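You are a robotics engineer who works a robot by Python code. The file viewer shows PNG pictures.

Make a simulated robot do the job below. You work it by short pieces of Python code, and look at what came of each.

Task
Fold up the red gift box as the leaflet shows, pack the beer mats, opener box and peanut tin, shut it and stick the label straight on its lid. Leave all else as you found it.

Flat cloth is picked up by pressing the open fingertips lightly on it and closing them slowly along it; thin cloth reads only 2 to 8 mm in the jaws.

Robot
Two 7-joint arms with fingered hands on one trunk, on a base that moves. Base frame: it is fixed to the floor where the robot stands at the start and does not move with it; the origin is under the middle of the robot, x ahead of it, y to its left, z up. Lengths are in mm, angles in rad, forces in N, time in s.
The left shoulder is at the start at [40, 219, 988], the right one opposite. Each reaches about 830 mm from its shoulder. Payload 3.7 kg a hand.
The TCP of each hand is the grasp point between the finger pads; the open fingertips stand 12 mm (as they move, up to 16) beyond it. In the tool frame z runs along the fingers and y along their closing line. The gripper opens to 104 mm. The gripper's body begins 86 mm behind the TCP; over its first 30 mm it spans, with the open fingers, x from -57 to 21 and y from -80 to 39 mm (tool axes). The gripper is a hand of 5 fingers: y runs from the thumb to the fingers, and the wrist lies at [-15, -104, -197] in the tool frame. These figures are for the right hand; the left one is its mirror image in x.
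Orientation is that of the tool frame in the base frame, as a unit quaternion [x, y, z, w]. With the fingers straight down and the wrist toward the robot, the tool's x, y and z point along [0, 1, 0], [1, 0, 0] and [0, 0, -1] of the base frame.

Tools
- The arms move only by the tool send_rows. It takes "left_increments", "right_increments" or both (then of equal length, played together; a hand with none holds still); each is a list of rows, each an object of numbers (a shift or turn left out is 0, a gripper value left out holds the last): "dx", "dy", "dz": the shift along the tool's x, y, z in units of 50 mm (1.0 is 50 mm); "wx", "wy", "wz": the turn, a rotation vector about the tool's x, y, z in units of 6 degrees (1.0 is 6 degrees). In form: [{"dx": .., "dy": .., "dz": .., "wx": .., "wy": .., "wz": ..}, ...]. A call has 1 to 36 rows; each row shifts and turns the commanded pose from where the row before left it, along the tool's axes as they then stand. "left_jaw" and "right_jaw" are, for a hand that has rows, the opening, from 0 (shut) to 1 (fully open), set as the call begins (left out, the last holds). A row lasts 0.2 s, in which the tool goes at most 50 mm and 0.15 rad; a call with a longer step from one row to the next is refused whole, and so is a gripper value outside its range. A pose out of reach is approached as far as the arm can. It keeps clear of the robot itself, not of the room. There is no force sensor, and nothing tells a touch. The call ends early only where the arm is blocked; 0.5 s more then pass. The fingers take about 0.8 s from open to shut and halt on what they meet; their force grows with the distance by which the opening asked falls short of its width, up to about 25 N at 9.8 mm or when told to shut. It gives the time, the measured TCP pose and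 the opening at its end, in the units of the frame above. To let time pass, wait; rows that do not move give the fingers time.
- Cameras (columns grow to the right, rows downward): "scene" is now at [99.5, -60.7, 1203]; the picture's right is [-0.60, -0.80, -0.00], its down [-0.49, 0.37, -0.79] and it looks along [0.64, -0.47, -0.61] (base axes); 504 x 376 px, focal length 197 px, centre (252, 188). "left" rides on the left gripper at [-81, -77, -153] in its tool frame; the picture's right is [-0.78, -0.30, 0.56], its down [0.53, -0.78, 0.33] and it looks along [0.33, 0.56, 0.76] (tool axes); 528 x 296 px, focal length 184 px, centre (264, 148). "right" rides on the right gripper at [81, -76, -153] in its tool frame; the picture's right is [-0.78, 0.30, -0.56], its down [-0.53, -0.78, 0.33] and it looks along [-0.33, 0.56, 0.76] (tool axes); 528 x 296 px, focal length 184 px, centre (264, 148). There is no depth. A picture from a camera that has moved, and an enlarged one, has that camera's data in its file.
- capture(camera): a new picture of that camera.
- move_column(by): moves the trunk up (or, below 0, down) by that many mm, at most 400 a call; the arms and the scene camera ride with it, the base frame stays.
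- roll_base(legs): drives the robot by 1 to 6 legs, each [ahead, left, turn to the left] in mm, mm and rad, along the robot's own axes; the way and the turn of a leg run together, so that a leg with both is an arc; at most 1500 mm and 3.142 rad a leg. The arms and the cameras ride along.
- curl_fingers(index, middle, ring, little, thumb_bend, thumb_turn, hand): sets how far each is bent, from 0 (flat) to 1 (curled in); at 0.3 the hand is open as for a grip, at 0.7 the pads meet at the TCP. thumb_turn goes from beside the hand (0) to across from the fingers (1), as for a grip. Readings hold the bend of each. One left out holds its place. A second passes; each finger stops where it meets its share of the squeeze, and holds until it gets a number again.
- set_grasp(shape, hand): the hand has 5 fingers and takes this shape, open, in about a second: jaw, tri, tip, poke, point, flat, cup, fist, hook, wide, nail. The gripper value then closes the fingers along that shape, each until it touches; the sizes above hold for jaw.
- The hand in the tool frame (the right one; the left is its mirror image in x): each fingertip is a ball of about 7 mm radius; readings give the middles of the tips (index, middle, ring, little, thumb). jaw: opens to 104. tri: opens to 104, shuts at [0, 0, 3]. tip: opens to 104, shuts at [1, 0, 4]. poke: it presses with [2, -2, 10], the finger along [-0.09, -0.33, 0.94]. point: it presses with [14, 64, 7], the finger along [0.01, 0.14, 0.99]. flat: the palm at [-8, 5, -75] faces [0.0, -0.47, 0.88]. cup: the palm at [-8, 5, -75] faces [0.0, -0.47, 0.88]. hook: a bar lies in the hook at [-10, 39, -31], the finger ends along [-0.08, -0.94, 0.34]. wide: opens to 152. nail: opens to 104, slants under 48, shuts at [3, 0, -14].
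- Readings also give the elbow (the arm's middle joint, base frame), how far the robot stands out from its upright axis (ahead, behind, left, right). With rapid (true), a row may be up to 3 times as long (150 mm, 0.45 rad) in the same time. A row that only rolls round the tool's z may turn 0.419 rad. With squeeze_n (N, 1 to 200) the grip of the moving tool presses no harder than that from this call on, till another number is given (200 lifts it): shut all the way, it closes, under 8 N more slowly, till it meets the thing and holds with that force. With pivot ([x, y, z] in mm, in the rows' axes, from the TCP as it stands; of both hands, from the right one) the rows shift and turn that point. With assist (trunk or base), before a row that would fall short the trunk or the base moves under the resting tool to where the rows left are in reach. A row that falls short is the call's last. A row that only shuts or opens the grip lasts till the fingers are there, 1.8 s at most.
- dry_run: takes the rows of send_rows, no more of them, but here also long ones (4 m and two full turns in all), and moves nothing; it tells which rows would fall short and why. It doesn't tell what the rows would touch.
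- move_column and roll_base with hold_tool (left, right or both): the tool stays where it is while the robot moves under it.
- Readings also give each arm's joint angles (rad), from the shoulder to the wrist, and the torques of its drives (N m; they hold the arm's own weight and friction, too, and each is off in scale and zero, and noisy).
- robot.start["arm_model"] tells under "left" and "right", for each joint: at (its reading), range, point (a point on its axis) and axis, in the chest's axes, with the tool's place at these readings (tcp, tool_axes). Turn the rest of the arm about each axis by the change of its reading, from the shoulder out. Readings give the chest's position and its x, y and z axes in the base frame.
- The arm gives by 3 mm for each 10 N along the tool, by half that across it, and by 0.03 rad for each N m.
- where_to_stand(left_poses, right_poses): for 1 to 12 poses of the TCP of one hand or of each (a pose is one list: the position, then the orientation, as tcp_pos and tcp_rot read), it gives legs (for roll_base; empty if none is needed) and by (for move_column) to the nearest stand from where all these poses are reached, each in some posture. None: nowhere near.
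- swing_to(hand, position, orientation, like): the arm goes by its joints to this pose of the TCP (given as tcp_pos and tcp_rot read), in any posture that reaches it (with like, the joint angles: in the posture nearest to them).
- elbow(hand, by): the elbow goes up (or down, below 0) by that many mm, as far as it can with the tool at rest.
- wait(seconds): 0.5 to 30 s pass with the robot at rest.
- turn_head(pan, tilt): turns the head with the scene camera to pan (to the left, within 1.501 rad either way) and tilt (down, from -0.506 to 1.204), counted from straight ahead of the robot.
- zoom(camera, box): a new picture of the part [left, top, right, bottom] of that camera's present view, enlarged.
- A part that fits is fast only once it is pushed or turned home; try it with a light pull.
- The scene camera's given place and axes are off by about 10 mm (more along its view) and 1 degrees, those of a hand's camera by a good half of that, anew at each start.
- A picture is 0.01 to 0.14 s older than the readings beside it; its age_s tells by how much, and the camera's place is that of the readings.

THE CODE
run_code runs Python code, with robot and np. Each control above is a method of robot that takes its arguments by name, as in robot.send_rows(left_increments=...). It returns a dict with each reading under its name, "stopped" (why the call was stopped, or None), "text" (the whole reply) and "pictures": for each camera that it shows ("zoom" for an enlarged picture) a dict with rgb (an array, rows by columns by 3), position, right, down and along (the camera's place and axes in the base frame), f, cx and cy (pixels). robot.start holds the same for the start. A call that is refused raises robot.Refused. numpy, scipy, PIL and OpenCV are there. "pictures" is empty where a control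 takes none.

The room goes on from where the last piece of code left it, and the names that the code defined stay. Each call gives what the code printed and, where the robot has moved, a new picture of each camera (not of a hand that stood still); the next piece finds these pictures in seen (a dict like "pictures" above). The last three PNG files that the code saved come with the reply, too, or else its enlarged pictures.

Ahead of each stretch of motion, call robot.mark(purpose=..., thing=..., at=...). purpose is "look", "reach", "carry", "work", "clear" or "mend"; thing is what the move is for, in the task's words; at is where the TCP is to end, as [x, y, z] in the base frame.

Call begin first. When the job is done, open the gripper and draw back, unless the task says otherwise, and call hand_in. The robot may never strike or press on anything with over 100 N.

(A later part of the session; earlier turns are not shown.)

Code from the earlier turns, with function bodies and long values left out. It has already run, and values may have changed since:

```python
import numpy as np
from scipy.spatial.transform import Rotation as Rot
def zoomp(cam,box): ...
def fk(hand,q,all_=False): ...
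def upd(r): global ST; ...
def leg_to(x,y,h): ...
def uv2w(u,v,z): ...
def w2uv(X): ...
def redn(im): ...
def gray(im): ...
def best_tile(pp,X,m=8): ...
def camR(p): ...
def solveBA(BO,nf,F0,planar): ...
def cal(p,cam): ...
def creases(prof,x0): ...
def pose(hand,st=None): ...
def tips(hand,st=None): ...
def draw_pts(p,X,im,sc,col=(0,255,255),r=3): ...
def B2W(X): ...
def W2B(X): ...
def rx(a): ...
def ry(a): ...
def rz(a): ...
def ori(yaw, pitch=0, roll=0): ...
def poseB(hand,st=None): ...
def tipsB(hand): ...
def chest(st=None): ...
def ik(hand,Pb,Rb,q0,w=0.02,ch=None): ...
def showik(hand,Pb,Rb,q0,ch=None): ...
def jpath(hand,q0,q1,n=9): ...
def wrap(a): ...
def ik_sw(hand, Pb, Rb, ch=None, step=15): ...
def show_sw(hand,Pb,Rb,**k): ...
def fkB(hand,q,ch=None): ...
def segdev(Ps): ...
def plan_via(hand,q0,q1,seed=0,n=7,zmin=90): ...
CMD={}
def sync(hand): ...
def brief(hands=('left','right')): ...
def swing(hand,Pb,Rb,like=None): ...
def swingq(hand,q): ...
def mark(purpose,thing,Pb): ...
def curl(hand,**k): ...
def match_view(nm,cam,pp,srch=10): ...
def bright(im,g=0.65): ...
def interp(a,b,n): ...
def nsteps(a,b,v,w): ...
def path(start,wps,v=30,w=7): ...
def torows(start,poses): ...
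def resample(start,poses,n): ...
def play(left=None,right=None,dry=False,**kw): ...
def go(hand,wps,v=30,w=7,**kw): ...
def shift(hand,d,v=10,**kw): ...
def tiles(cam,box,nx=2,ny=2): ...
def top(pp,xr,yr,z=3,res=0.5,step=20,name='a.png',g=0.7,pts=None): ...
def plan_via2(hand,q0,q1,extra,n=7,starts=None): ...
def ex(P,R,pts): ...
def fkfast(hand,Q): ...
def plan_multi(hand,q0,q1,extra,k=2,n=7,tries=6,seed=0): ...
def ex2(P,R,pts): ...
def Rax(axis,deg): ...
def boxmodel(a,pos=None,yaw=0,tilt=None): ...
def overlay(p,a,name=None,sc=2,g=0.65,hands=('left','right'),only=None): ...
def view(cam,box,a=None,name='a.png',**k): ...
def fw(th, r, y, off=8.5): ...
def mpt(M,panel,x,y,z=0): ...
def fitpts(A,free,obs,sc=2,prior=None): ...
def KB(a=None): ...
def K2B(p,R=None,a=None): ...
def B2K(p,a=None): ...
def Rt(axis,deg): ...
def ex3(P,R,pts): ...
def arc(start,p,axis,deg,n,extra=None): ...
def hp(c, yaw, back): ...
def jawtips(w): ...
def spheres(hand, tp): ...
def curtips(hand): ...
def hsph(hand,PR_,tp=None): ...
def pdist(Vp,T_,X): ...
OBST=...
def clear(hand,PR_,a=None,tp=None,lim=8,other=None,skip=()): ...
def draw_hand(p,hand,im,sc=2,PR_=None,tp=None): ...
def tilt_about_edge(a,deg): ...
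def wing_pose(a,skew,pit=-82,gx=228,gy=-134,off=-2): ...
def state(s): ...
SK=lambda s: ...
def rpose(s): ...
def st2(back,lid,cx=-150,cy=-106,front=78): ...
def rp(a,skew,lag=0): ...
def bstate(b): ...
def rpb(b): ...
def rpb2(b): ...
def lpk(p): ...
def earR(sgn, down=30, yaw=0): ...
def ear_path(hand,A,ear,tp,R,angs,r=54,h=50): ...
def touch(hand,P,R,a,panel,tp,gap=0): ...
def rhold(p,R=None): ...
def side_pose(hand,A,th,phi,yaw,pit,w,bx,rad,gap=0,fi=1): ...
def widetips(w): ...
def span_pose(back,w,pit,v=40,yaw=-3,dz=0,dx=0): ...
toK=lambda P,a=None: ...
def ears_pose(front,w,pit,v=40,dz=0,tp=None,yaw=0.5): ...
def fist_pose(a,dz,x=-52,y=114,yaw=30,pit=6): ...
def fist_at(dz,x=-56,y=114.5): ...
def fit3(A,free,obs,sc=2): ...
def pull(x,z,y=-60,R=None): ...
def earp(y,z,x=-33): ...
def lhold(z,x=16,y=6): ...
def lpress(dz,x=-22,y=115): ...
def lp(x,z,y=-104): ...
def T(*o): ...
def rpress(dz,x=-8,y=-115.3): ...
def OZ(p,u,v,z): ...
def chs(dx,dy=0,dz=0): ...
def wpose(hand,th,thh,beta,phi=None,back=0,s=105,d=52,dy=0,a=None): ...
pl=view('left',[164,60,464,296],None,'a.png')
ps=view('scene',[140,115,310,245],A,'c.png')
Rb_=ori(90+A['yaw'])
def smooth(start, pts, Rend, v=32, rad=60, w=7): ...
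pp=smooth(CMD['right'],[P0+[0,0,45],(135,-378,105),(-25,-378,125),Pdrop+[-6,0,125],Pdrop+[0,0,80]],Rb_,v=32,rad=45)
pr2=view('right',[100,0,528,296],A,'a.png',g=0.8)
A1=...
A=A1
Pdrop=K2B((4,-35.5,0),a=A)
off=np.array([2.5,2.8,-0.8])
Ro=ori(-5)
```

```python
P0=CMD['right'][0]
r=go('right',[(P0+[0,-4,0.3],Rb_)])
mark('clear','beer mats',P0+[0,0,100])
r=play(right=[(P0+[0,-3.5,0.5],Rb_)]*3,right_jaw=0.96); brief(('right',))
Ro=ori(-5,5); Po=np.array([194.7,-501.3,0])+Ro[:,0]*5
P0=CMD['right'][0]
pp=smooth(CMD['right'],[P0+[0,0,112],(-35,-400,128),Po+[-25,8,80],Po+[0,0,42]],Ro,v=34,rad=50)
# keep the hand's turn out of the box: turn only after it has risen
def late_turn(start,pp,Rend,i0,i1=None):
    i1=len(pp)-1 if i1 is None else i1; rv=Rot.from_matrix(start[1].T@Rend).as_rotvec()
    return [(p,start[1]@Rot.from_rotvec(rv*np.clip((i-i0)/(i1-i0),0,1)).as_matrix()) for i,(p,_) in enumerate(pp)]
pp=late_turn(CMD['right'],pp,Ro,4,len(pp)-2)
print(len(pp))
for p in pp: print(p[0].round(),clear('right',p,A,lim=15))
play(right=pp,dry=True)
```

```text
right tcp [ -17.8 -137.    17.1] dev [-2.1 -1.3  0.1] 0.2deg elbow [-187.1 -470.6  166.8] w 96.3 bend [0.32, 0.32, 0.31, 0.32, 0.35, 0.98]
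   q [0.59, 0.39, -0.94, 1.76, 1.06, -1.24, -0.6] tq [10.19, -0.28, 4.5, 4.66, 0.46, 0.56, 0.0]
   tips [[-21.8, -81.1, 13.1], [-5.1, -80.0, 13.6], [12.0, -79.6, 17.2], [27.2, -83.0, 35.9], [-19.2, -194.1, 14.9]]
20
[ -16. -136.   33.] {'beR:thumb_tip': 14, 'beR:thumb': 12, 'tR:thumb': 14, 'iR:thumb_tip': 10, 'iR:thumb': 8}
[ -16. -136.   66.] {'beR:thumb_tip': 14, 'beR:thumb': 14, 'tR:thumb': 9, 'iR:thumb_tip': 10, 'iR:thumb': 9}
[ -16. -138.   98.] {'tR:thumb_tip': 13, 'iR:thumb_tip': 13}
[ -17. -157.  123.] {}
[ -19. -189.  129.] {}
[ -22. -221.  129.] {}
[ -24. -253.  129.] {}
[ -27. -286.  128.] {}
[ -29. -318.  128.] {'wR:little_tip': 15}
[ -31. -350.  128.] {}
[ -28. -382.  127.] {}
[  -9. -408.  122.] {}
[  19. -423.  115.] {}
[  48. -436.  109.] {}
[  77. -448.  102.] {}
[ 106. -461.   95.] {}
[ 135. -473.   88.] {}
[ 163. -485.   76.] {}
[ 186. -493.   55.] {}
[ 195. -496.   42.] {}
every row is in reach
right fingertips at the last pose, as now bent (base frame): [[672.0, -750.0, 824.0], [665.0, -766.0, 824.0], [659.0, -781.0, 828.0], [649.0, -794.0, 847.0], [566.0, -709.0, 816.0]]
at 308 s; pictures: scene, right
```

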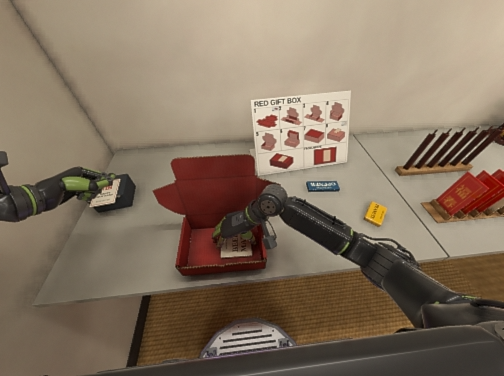

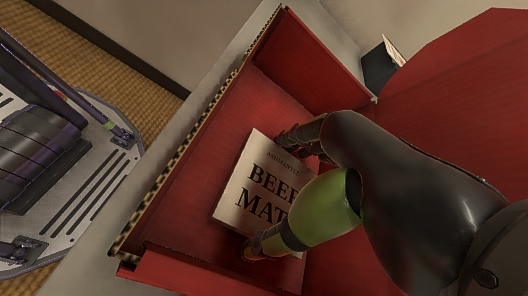

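```python
pp=late_turn(CMD['right'],pp,Ro,6,len(pp)-1)
print([ (i,clear('right',p,A,lim=18)) for i,p in enumerate(pp) if i>3])
mark('reach','opener box',Po+[0,0,15])
r=play(right=pp); brief(('right',))
pr2=view('right',[150,100,400,296],None,'a.png',g=0.9)
ps=view('scene',[140,140,310,285],A,'c.png')
```

```text
[(4, {}), (5, {}), (6, {}), (7, {}), (8, {}), (9, {}), (10, {}), (11, {}), (12, {}), (13, {}), (14, {}), (15, {}), (16, {}), (17, {}), (18, {}), (19, {})]
right tcp [ 193.7 -498.2   43.3] dev [-1.5 -1.9  1.3] 0.2deg elbow [-216.6 -557.1  202.8] w 96.2 bend [0.32, 0.32, 0.31, 0.32, 0.35, 0.98]
   q [0.54, 0.68, -0.43, 1.43, 0.55, -1.02, 0.37] tq [11.85, 6.67, 4.97, 4.65, -0.25, 0.64, 0.04]
   tips [[249.9, -496.9, 44.1], [250.0, -513.7, 44.7], [249.3, -530.8, 48.2], [243.6, -545.7, 66.6], [137.1, -493.9, 36.2]]
at 313 s; pictures: scene, right, a.png, c.png
```

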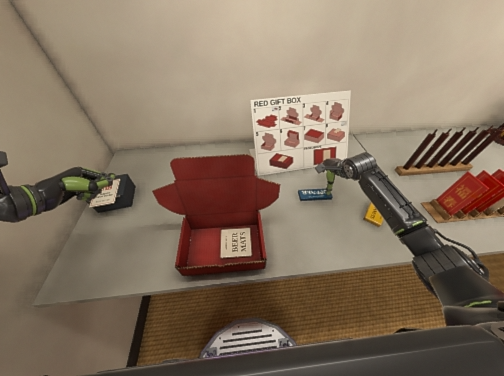

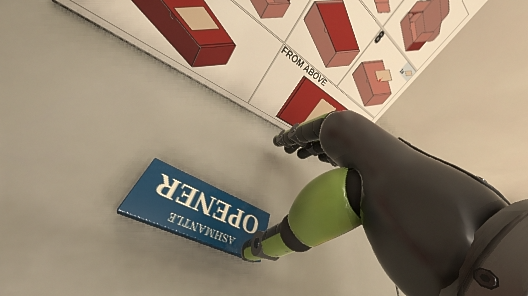

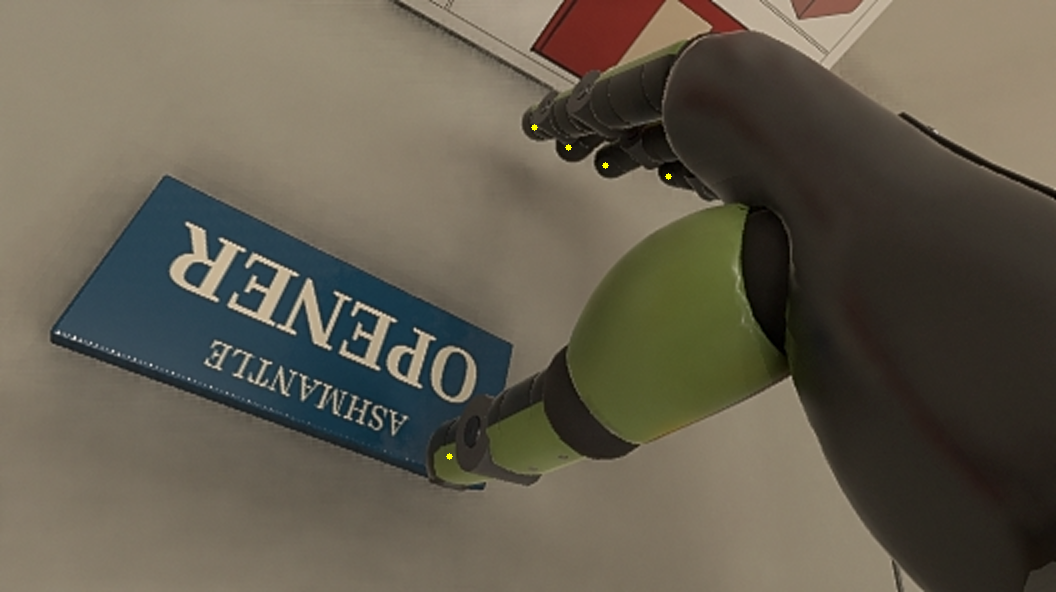

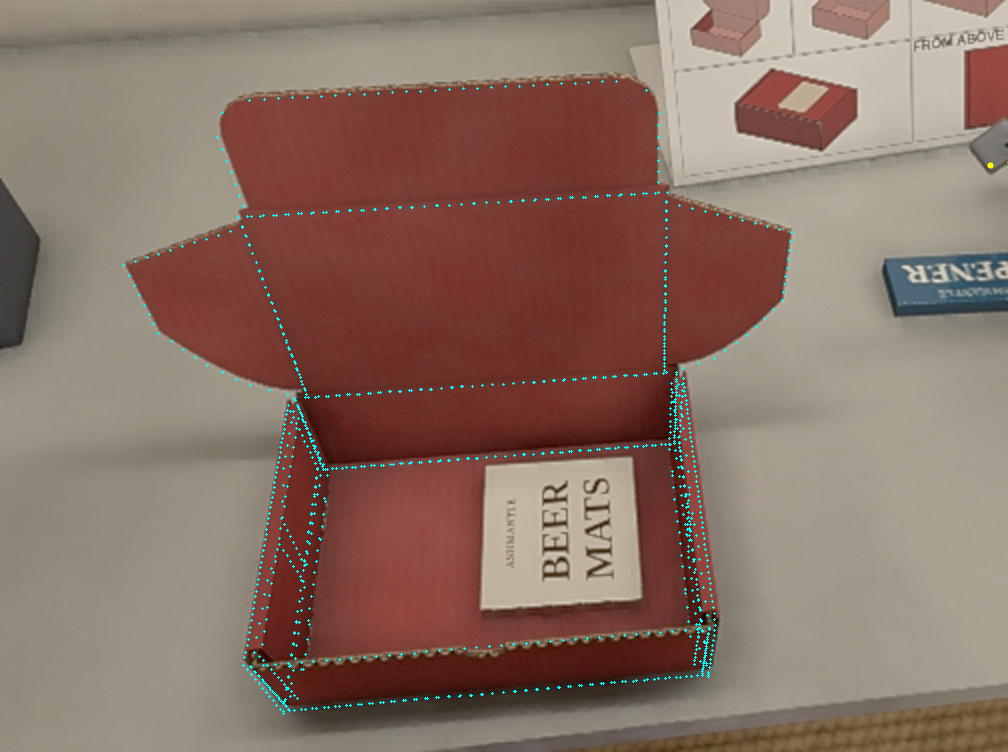

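```python
print([OZ(pr2,u,v,22) for u,v in ((52,330),(166,176),(513,344))])
print([toK(OZ(ps,u,v,21)).round() for u,v in ((484,465),(633,457),(641,600),(481,609))])
pa=view('right',[300,0,450,115],None,'a.png',g=0.9)
pb=view('right',[390,52,425,88],None,'b.png',g=0.9)
```

```text
[array([ 139.8, -395.1,   22. ]), array([ 183.2, -397.5,   22. ]), array([ 177.6, -518.2,   22. ])]
[array([61.,  9., 21.]), array([ 59., -87.,  21.]), array([-36., -85.,  21.]), array([-33.,   9.,  21.])]
at 313 s; pictures: a.png, b.png
```

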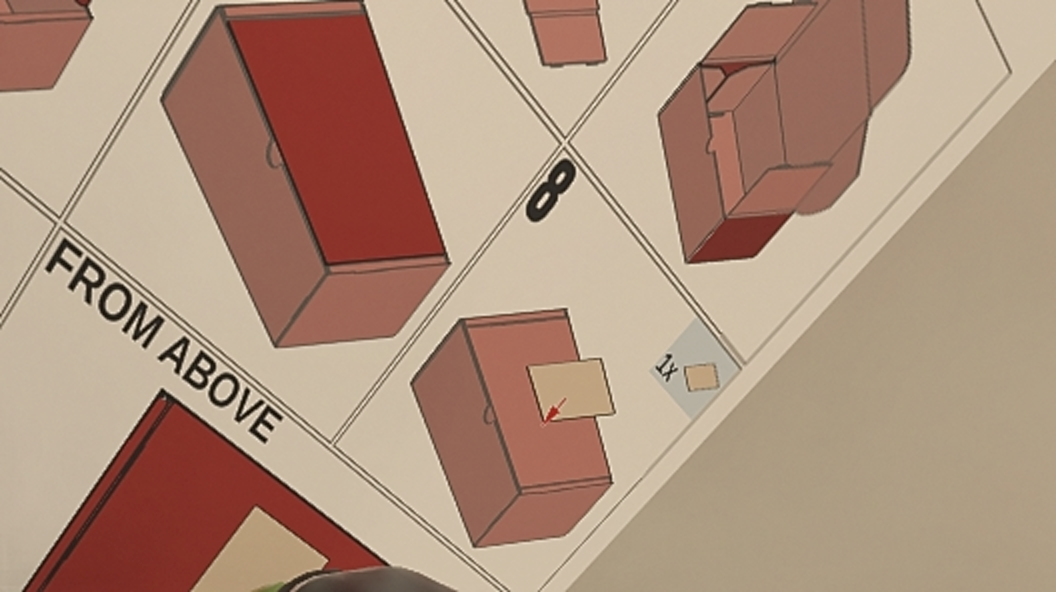

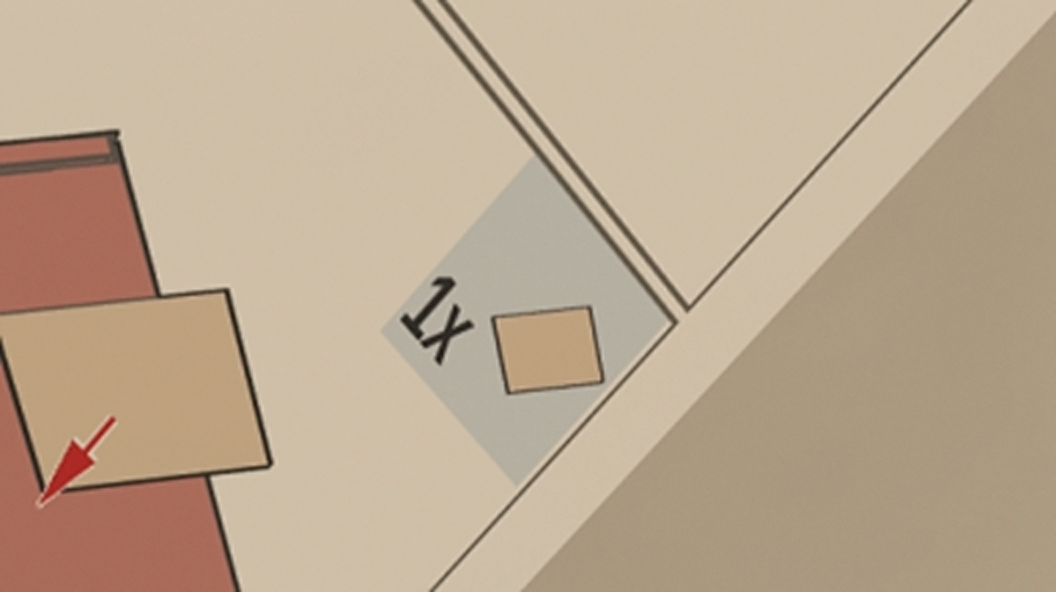

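```python
ps2=view('scene',[290,160,400,235],None,'c.png',g=0.9)
pr3=view('right',[100,140,300,270],None,'a.png',g=0.9)
```

```text
at 313 s; pictures: c.png, a.png
```

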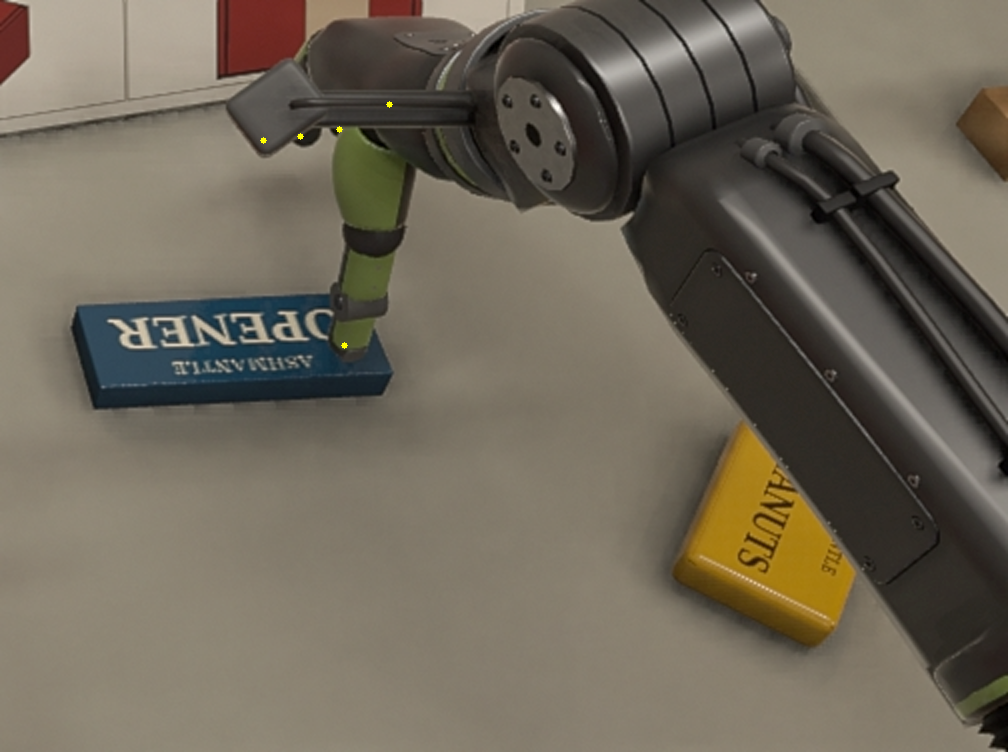

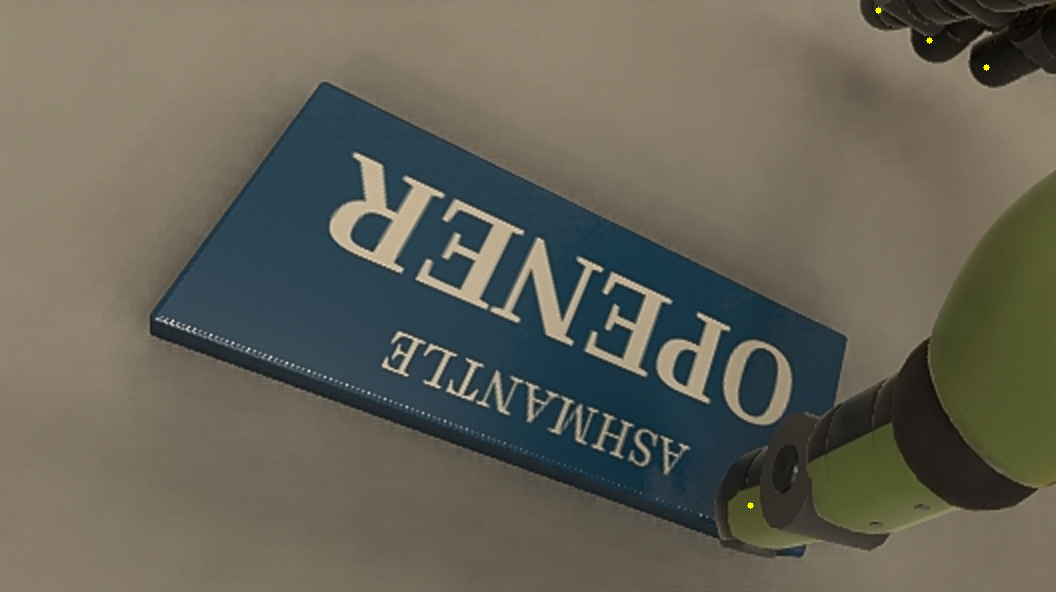

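```python
print(T((pr3,152,316),(ps2,98,389)),T((pr3,323,82),(ps2,77,306)),T((pr3,805,548),(ps2,392,373)))
C=np.array([OZ(pr3,u,v,21) for u,v in ((152,316),(323,82),(848,336),(805,548))]); print(C)
Oc=C.mean(0); yaw_o=np.degrees(np.arctan2(*((C[0]+C[1]-C[2]-C[3])[1::-1])))-90; print(Oc,yaw_o)
Ro=ori(yaw_o,5); Po=np.array([Oc[0],Oc[1],0])+Ro[:,0]*5; Po[2]=0
OBST['opener']=((134,-519,0),(184,-394,22)); OBST.pop('mats')
off=np.array([1.5,1.7,-0.8])
pp=path(CMD['right'],[(Po+off+[4,-8,42],Ro,25),(Po+off+[0,0,31],Ro,15),(Po+off+[0,0,17.5],Ro,14)])
for p in pp: print(p[0].round(),clear('right',p,A,lim=12))
```

```text
(array([ 140.5, -394.7,   17. ]), [0.1, 0.1]) (array([ 184.2, -397.2,   19.4]), [0.2, 0.2]) (array([ 135.4, -520. ,   16.4]), [0.1, 0.1])
[[ 139.9 -395.1   21. ]
 [ 183.7 -397.2   21. ]
 [ 178.2 -519.2   21. ]
 [ 134.9 -517.    21. ]]
[ 159.2 -457.1   21. ] -2.4650858456544
[ 180. -477.   42.] {'opener:thumb_tip': 9}
[ 165. -458.   41.] {}
[ 161. -450.   30.] {}
[ 161. -450.   17.] {'table:thumb_tip': 2, 'table:index_tip': 11, 'table:middle_tip': 11}
at 313 s; pictures: none, as the robot has not moved
```

```python
Ro=ori(-2.4,3); Po=np.array([159.8,-457.5,0])+Ro[:,0]*5; Po[2]=0
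pp=path(CMD['right'],[(Po+off+[2,-5,42],Ro,28),(Po+off+[0,0,29],Ro,15),(Po+off+[0,0,16],Ro,14)])
mark('reach','opener box',Po+[0,0,16])
r=play(right=pp,right_jaw=0.72); brief(('right',))
pr3=view('right',[150,100,400,296],None,'a.png',g=0.9)
```

```text
right tcp [ 159.  -451.1   26.4] dev [-2.5 -0.3 11.2] 0.3deg elbow [-231.7 -551.4  186.3] w 71.3 bend [0.43, 0.42, 0.41, 0.42, 0.43, 1.0]
   q [0.46, 0.65, -0.46, 1.57, 0.48, -1.09, 0.44] tq [5.41, 4.71, 1.2, 0.62, -0.02, -0.04, -0.17]
   tips [[201.1, -446.5, 24.2], [202.1, -464.6, 24.3], [203.4, -480.8, 28.4], [202.2, -495.4, 42.2], [115.2, -450.4, 22.0]]
at 314 s; pictures: scene, right, a.png
```

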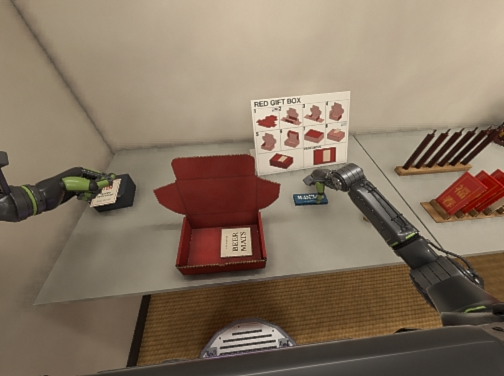

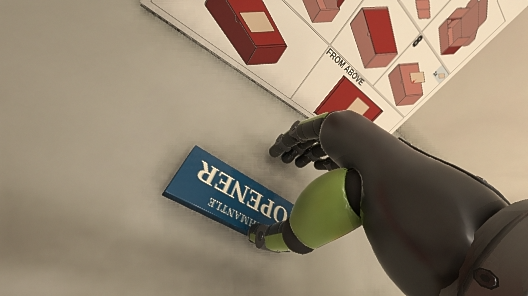

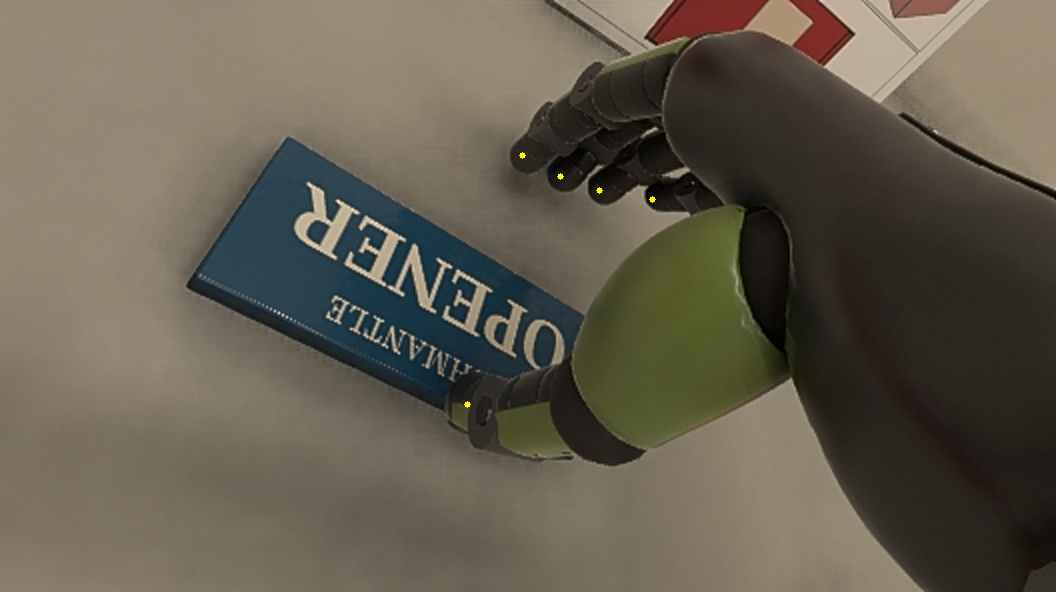

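```python
ps2=view('scene',[280,160,360,220],None,'c.png',g=0.9)
print([OZ(pr3,u,v,17.5) for u,v in ((192,279),(288,138),(584,315))])
print(r['text'][:1500])
```

```text
[array([ 118.8, -369.9,   17.5]), array([ 164.8, -372.7,   17.5]), array([ 159. , -491.3,   17.5])]
time: 314.0
left_tcp_pos: [691.7, -89.0, 1022.6]
left_tcp_rot: [0.628, 0.635, -0.347, 0.287]
left_width: 0.0
left_shape: fist
left_bend: [1.0, 1.0, 1.0, 1.0, 0.86, 0.85]
left_fingertips: [[-6.0, -4.7, -58.0], [10.4, -7.0, -57.3], [24.2, -9.9, -62.1], [36.7, -10.3, -66.1], [-18.5, 17.4, -19.2]]
left_joint angles: [0.038, 0.775, 0.342, 2.133, 1.236, -1.243, 0.955]
left_joint torques: [6.14, 9.7, 4.87, 4.51, 0.07, 1.18, 0.19]
left_elbow: [389.8, 193.0, 967.7]
right_tcp_pos: [601.1, -676.6, 806.4]
right_tcp_rot: [0.828, 0.561, 0.015, 0.019]
right_width: 71.3
right_shape: jaw
right_bend: [0.43, 0.42, 0.41, 0.42, 0.43, 1.0]
right_fingertips: [[6.4, 41.7, 4.2], [-11.7, 43.5, 4.2], [-27.8, 45.6, 0.1], [-42.4, 45.7, -13.8], [-1.1, -44.0, 2.3]]
right_joint angles: [0.457, 0.653, -0.457, 1.566, 0.485, -1.086, 0.445]
right_joint torques: [5.41, 4.71, 1.2, 0.62, -0.02, -0.04, -0.17]
right_elbow: [199.2, -641.8, 966.3]
right joints allow a turn about the tool's z of: [2.269, -1.745]
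trunk travel left (down, up): [-426.0, 45.0]
robot x, y, heading: [173.4, -205.5, -0.348]
stands out: [631.0, 327.0, 519.0, 480.0]
chest position: [174.6, -200.2, 1189.5]
chest axes: [[0.9408, -0.339, 0.0013], [0.339, 0.9408, -0.0015], [-0.0007, 0.0019, 1.0]]
head pan, tilt: [-0.099, 0.85]
at 314 s; pictures: c.png
```

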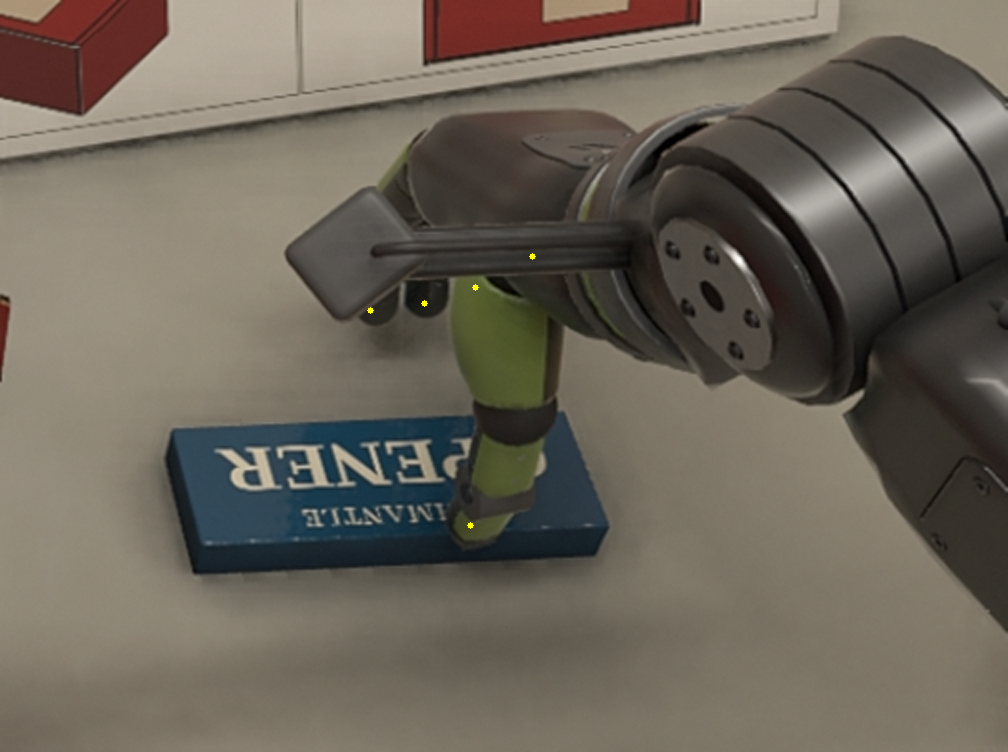

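```python
Po=np.array([139.0,-432.0,0])+Ro[:,0]*5; Po[2]=0
P0=CMD['right'][0]
mark('mend','opener box',Po+[0,0,38])
pp=path(CMD['right'],[(P0+[0,0,12],Ro,12),(P0+[-3,3,25],Ro,14),(Po+off+[0,0,38],Ro,16)])
r=play(right=pp); brief(('right',))
pr3=view('right',[150,100,400,296],None,'a.png',g=0.9)
```

```text
right tcp [ 138.9 -426.2   38. ] dev [-1.8 -0.9  0.8] 0.2deg elbow [-244.5 -553.2  183.1] w 75.7 bend [0.41, 0.41, 0.41, 0.42, 0.4, 0.99]
   q [0.41, 0.65, -0.45, 1.72, 0.43, -1.17, 0.53] tq [10.5, 6.46, 4.83, 4.25, -0.21, 0.65, -0.03]
   tips [[183.9, -422.4, 36.8], [183.4, -438.8, 35.8], [183.2, -455.9, 40.4], [181.9, -470.5, 54.3], [92.6, -424.7, 32.7]]
at 315 s; pictures: scene, right, a.png
```

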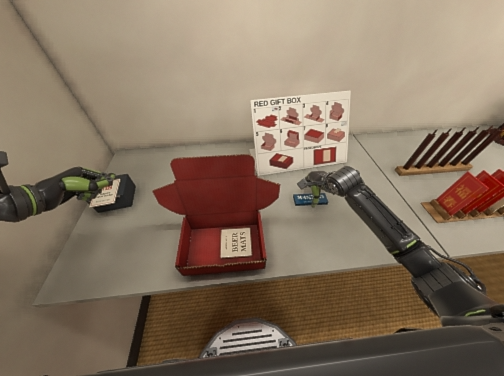

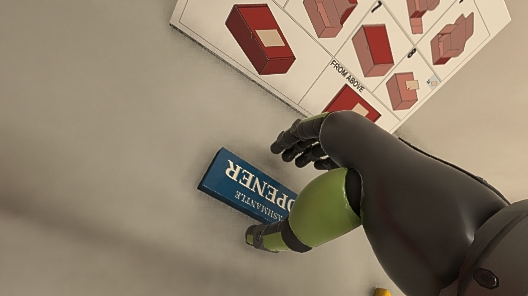

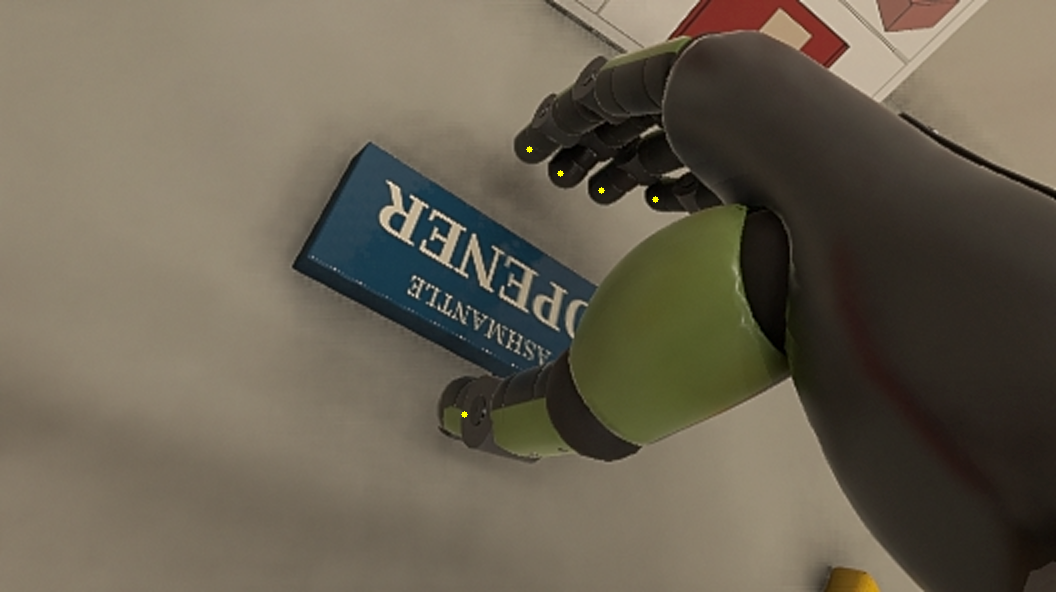

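```python
C=np.array([OZ(pr3,u,v,17.5) for u,v in ((305,255),(371,142),(599,285))]); print(C)
if np.linalg.norm(C[1,:2]-[164.8,-372.7])<5:
    mark('reach','opener box',Po+[0,0,16])
    r=go('right',[(Po+off+[1,0,16],Ro)],v=11); brief(('right',))
    if poseB('right')[0][2]<19:
        r=play(right=[CMD['right']],right_jaw=0.0,squeeze_n=12); brief(('right',))
pr3=view('right',[150,100,400,296],None,'a.png',g=0.9)
```

```text
[[ 119.6 -368.4   17.5]
 [ 164.7 -371.9   17.5]
 [ 159.7 -480.4   17.5]]
right tcp [ 140.5 -428.2   16.1] dev [-1.2 -2.9  0.9] 0.2deg elbow [-246.6 -547.4  172.9] w 75.7 bend [0.41, 0.41, 0.41, 0.42, 0.4, 0.99]
   q [0.39, 0.64, -0.46, 1.67, 0.4, -1.11, 0.52] tq [9.88, 5.25, 4.46, 5.0, -0.36, 0.56, 0.04]
   tips [[185.4, -424.4, 15.0], [184.9, -440.8, 13.9], [184.7, -457.9, 18.5], [183.4, -472.5, 32.4], [94.1, -426.7, 10.8]]
right tcp [ 140.2 -425.4   16.3] dev [-1.5 -0.1  1.1] 0.2deg elbow [-246.6 -547.4  172.9] w 39.4 bend [0.56, 0.56, 0.57, 0.6, 0.55, 1.0]
   q [0.39, 0.64, -0.47, 1.67, 0.4, -1.11, 0.52] tq [10.01, 5.74, 4.83, 4.87, -0.35, 0.65, 0.03]
   tips [[166.1, -421.1, 13.7], [164.8, -437.8, 14.1], [163.4, -454.2, 17.5], [159.9, -468.1, 29.4], [109.3, -423.4, 10.8]]
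at 319 s; pictures: scene, right, a.png
```

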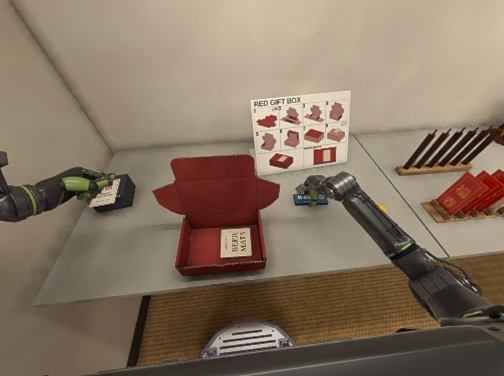

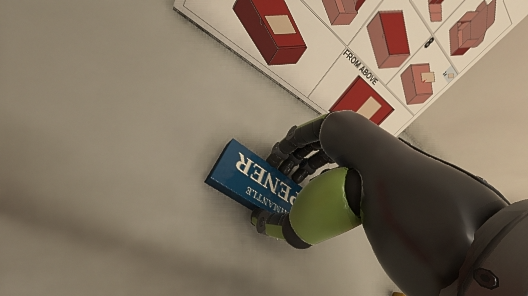

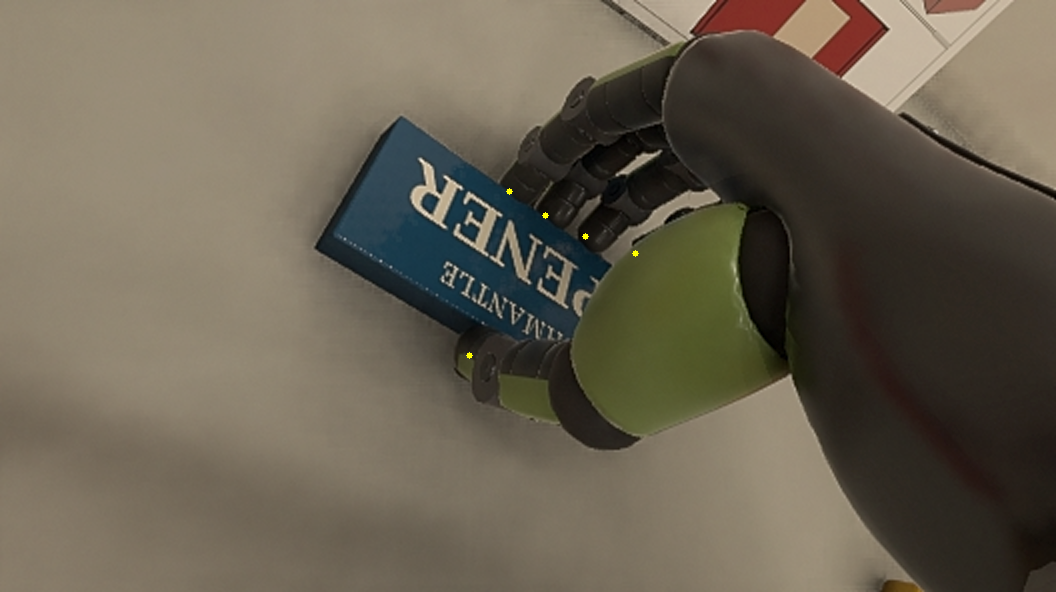

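```python
Rd=ori(90+A['yaw'],3); Pd=K2B((-4,47,0),a=A); Pd[2]=0
P0=CMD['right'][0]; OBST.pop('opener')
pp=smooth(CMD['right'],[P0+[0,0,50],(-35,-385,125),Pd+[-5,0,128],Pd+[2,2,88]],Rd,v=34,rad=55)
pp=late_turn(CMD['right'],pp,Rd,1,len(pp)-4)
M=boxmodel(A)
def objclear(p,pts):
    X=p[0]+np.array(pts)@p[1].T
    return {k:round(float(pdist(V_,T_,X).min())) for k,(V_,T_) in M.items() if pdist(V_,T_,X).min()<22}
opts=[(x,y,z) for x in (55,0,-35,-69) for y in (-22,22) for z in (0,14)]
print(len(pp),[(i,clear('right',p,A,lim=14),objclear(p,opts)) for i,p in enumerate(pp) if i>1 and (clear('right',p,A,lim=14) or objclear(p,opts))])
play(right=pp,dry=True)
```

```text
18 [(10, {}, {'wR': 14}), (11, {}, {'lid': 18, 'wR': 16}), (12, {}, {'lid': 17}), (13, {}, {'lid': 19}), (14, {}, {'lid': 21}), (15, {}, {'lid': 21}), (16, {}, {'front': 19, 'back': 17, 'lid': 16}), (17, {}, {'front': 19, 'back': 12, 'lid': 13})]
every row is in reach
right fingertips at the last pose, as now bent (base frame): [[565.0, -214.0, 866.0], [581.0, -220.0, 866.0], [597.0, -226.0, 870.0], [609.0, -235.0, 882.0], [550.0, -268.0, 864.0]]
at 319 s; pictures: scene
```

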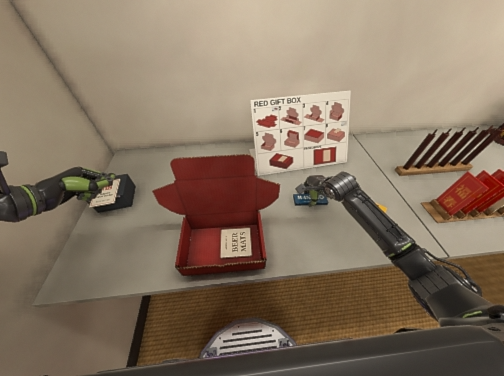

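```python
pp=smooth(CMD['right'],[P0+[0,0,50],(-40,-385,125),Pd+[-10,0,130],Pd+[2,2,100]],Rd,v=34,rad=55)
pp=late_turn(CMD['right'],pp,Rd,1,len(pp)-4)
mark('carry','opener box',Pd+[0,0,19])
r=play(right=pp); brief(('right',))
pr2=view('right',[100,0,528,296],A,'a.png',g=0.8)
pl2=view('left',[264,170,464,296],A,'b.png',g=0.8)
```

```text
right tcp [-21.5 -50.9 100.5] dev [ 0.  -0.6  0.5] 0.3deg elbow [-136.7 -414.2  190.9] w 37.4 bend [0.56, 0.56, 0.57, 0.61, 0.55, 1.0]
   q [0.76, 0.2, -0.99, 1.78, 1.04, -1.33, -0.36] tq [11.14, -2.31, 4.87, 4.58, 0.28, 0.81, 0.05]
   tips [[-26.0, -25.1, 97.9], [-9.3, -26.3, 98.2], [6.5, -26.5, 102.0], [21.1, -32.5, 113.2], [-23.0, -81.7, 96.0]]
at 323 s; pictures: scene, right, a.png, b.png
```

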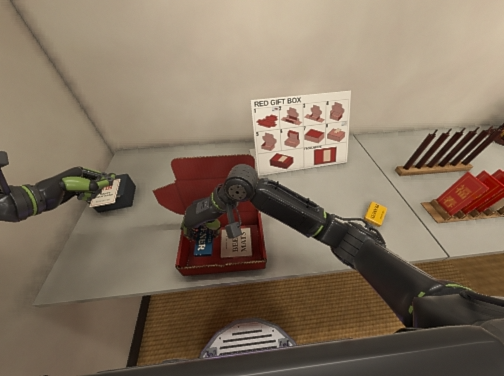

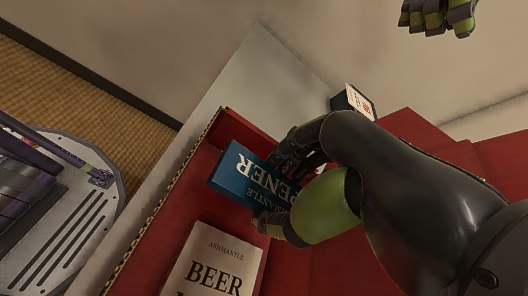

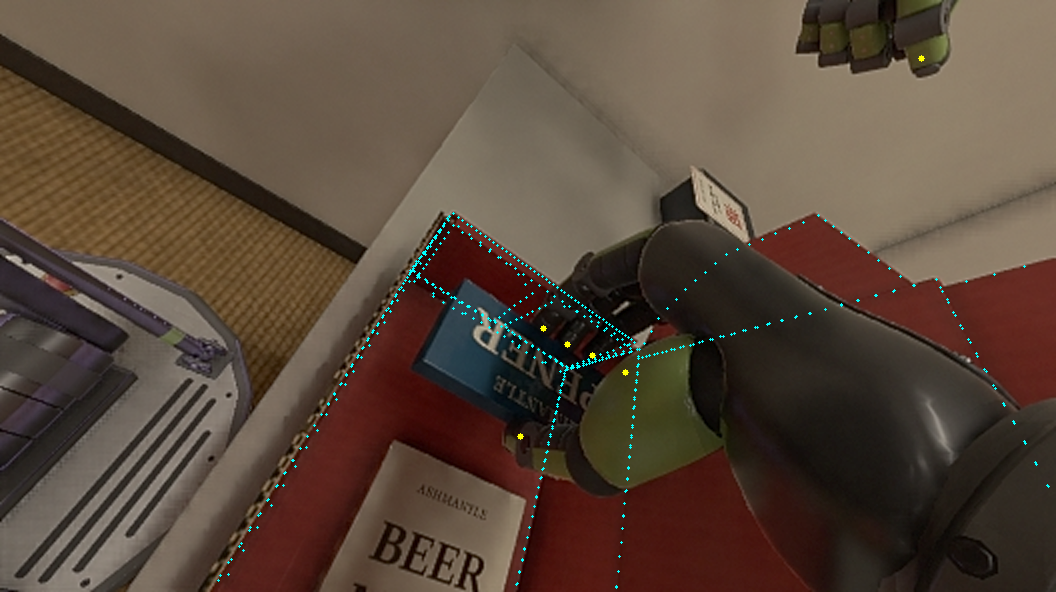

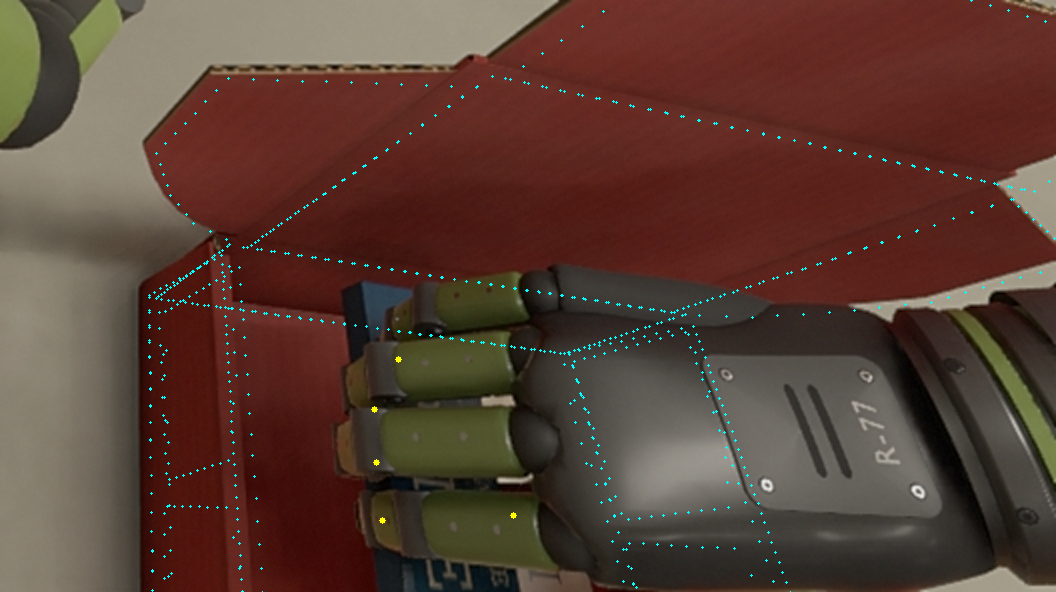

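```python
off=np.array([1,1,-0.8])
r=go('right',[(Pd+off+[0,0,58],Rd,22),(Pd+off+[0,0,30],Rd,15),(Pd+off+[0,0,19.3],Rd,11)]); brief(('right',)); print(toK(poseB('right')[0]))
pr2=view('right',[100,0,528,296],A,'a.png',g=0.8)
pl2=view('left',[264,170,464,296],A,'b.png',g=0.8)
```

```text
right tcp [-24.2 -51.4  20.2] dev [-1.6 -0.1  1.7] 0.2deg elbow [-161.7 -416.9  164.9] w 37.4 bend [0.56, 0.56, 0.57, 0.61, 0.55, 1.0]
   q [0.65, 0.22, -1.05, 1.65, 0.99, -1.16, -0.51] tq [10.38, -2.93, 4.19, 4.78, 0.31, 0.64, -0.02]
   tips [[-28.8, -25.6, 17.5], [-12.1, -26.7, 17.9], [3.6, -26.9, 21.8], [18.3, -32.7, 33.2], [-25.4, -82.2, 15.8]]
[-4.7 47.9 20.2]
at 324 s; pictures: scene, right, a.png, b.png
```

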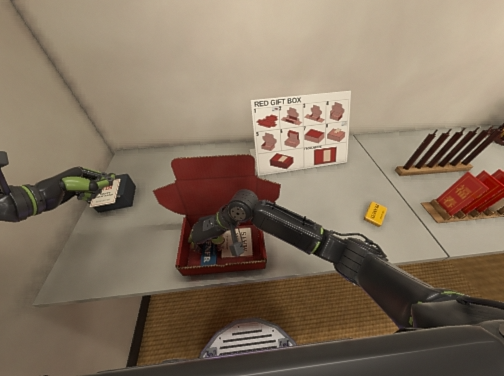

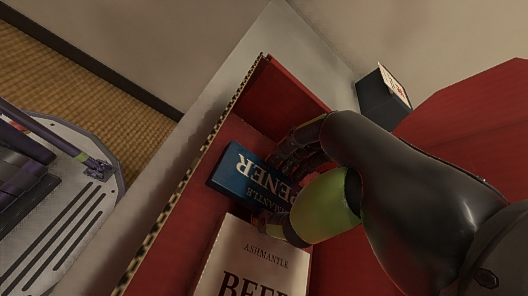

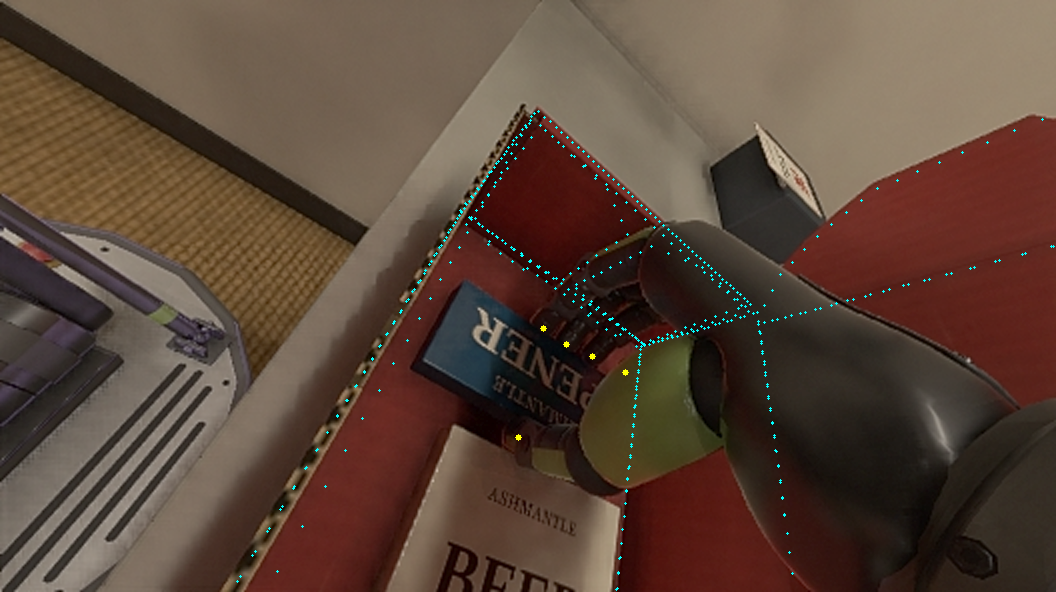

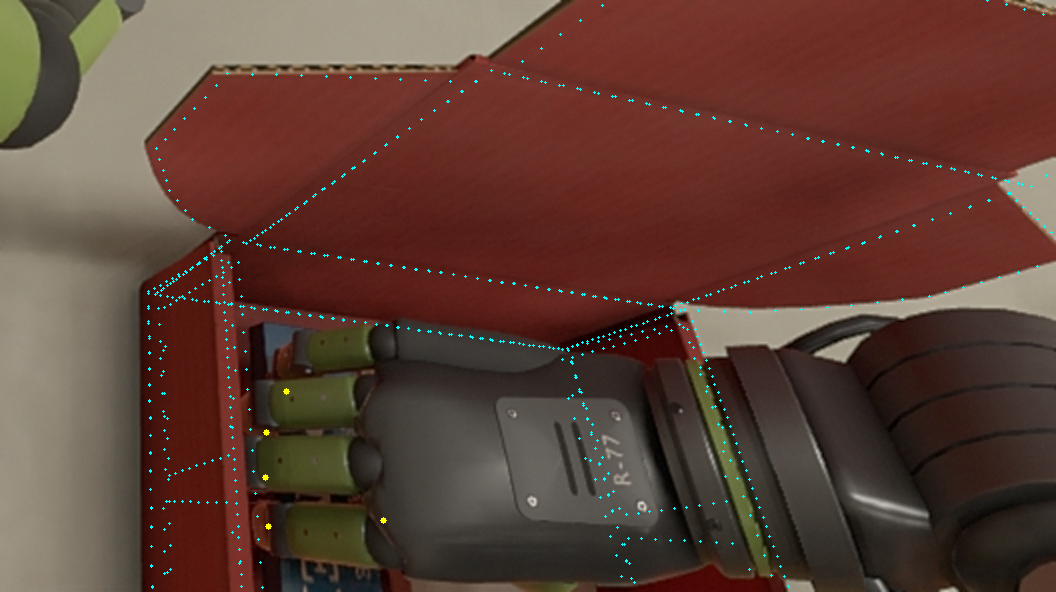

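```python
P0=CMD['right'][0]
mark('clear','opener box',P0+[0,0,105])
r=play(right=[(P0+[0,0,0.5],Rd)]*3,right_jaw=0.49); brief(('right',))
Rt_=ori(47); Pt=np.array([47.3,-647.4,0])+Rt_[:,0]*5
OBST['tin']=((-3,-700,0),(98,-597,19))
pp=smooth(CMD['right'],[P0+[-2,-2,108],(-38,-380,128),Pt+[-10,25,75],Pt+[0,0,42]],Rt_,v=36,rad=45)
pp=late_turn(CMD['right'],pp,Rt_,8,len(pp)-1)
print(len(pp),[(i,clear('right',p,A,lim=14)) for i,p in enumerate(pp) if clear('right',p,A,lim=14)])
play(right=pp,dry=True)
```

```text
right tcp [-23.9 -51.8  20.5] dev [-1.4 -0.5  1.5] 0.2deg elbow [-161.7 -416.9  164.9] w 51.0 bend [0.5, 0.5, 0.5, 0.51, 0.5, 1.0]
   q [0.65, 0.22, -1.05, 1.65, 0.99, -1.16, -0.51] tq [10.66, -2.88, 4.3, 4.88, 0.41, 0.66, 0.0]
   tips [[-28.7, -19.0, 18.4], [-11.6, -18.7, 17.9], [3.9, -19.0, 22.1], [19.8, -18.4, 33.8], [-24.9, -85.6, 15.9]]
21 [(0, {'feL:index': 8, 'feL:middle': 10, 'beL:middle': 6, 'beL:ring': 7, 'sL:index': 12, 'sL:middle': 9, 'sL:ring': 10, 'tL:index': 10, 'tL:middle': 9, 'tL:ring': 6, 'iL:index': 4, 'iL:middle': 2, 'iL:ring': 3}), (1, {'tL:index': 13, 'tL:middle': 11, 'tL:ring': 14, 'iL:index': 13, 'iL:middle': 11, 'iL:ring': 14}), (20, {'tin:thumb_tip': 13, 'tin:index_tip': 12, 'tin:middle_tip': 12})]
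every row is in reach
right fingertips at the last pose, as now bent (base frame): [[453.0, -800.0, 819.0], [461.0, -815.0, 819.0], [468.0, -830.0, 823.0], [477.0, -842.0, 835.0], [397.0, -837.0, 820.0]]
at 326 s; pictures: scene, right
```

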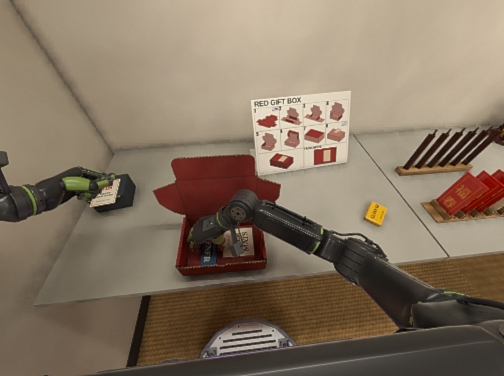

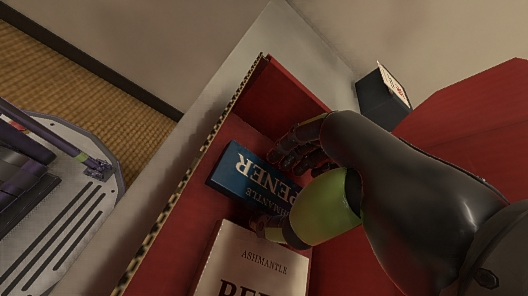

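```python
r=play(right=pp[:4])
mark('reach','peanut tin',Pt+[0,0,15])
r=play(right=pp[4:],right_jaw=0.8); brief(('right',))
pr3=view('right',[150,100,400,296],None,'a.png',g=0.9)
ps=view('scene',[140,140,310,285],A,'c.png')
psl=view('scene',[305,138,347,175],None,'b.png',g=0.9)
```

```text
right tcp [  41.8 -644.7   44. ] dev [-1.8 -0.8  2. ] 0.2deg elbow [-297.5 -646.4  274.9] w 85.4 bend [0.38, 0.38, 0.38, 0.4, 0.37, 0.98]
   q [0.32, 1.11, -0.28, 1.18, 1.74, -1.19, -1.2] tq [7.65, 14.18, 5.62, 2.71, 0.63, 0.31, 0.04]
   tips [[70.5, -605.6, 40.5], [83.0, -618.1, 39.4], [94.9, -627.8, 44.4], [104.1, -639.3, 58.2], [7.4, -681.4, 40.6]]
at 331 s; pictures: scene, right, a.png, c.png, b.png
```

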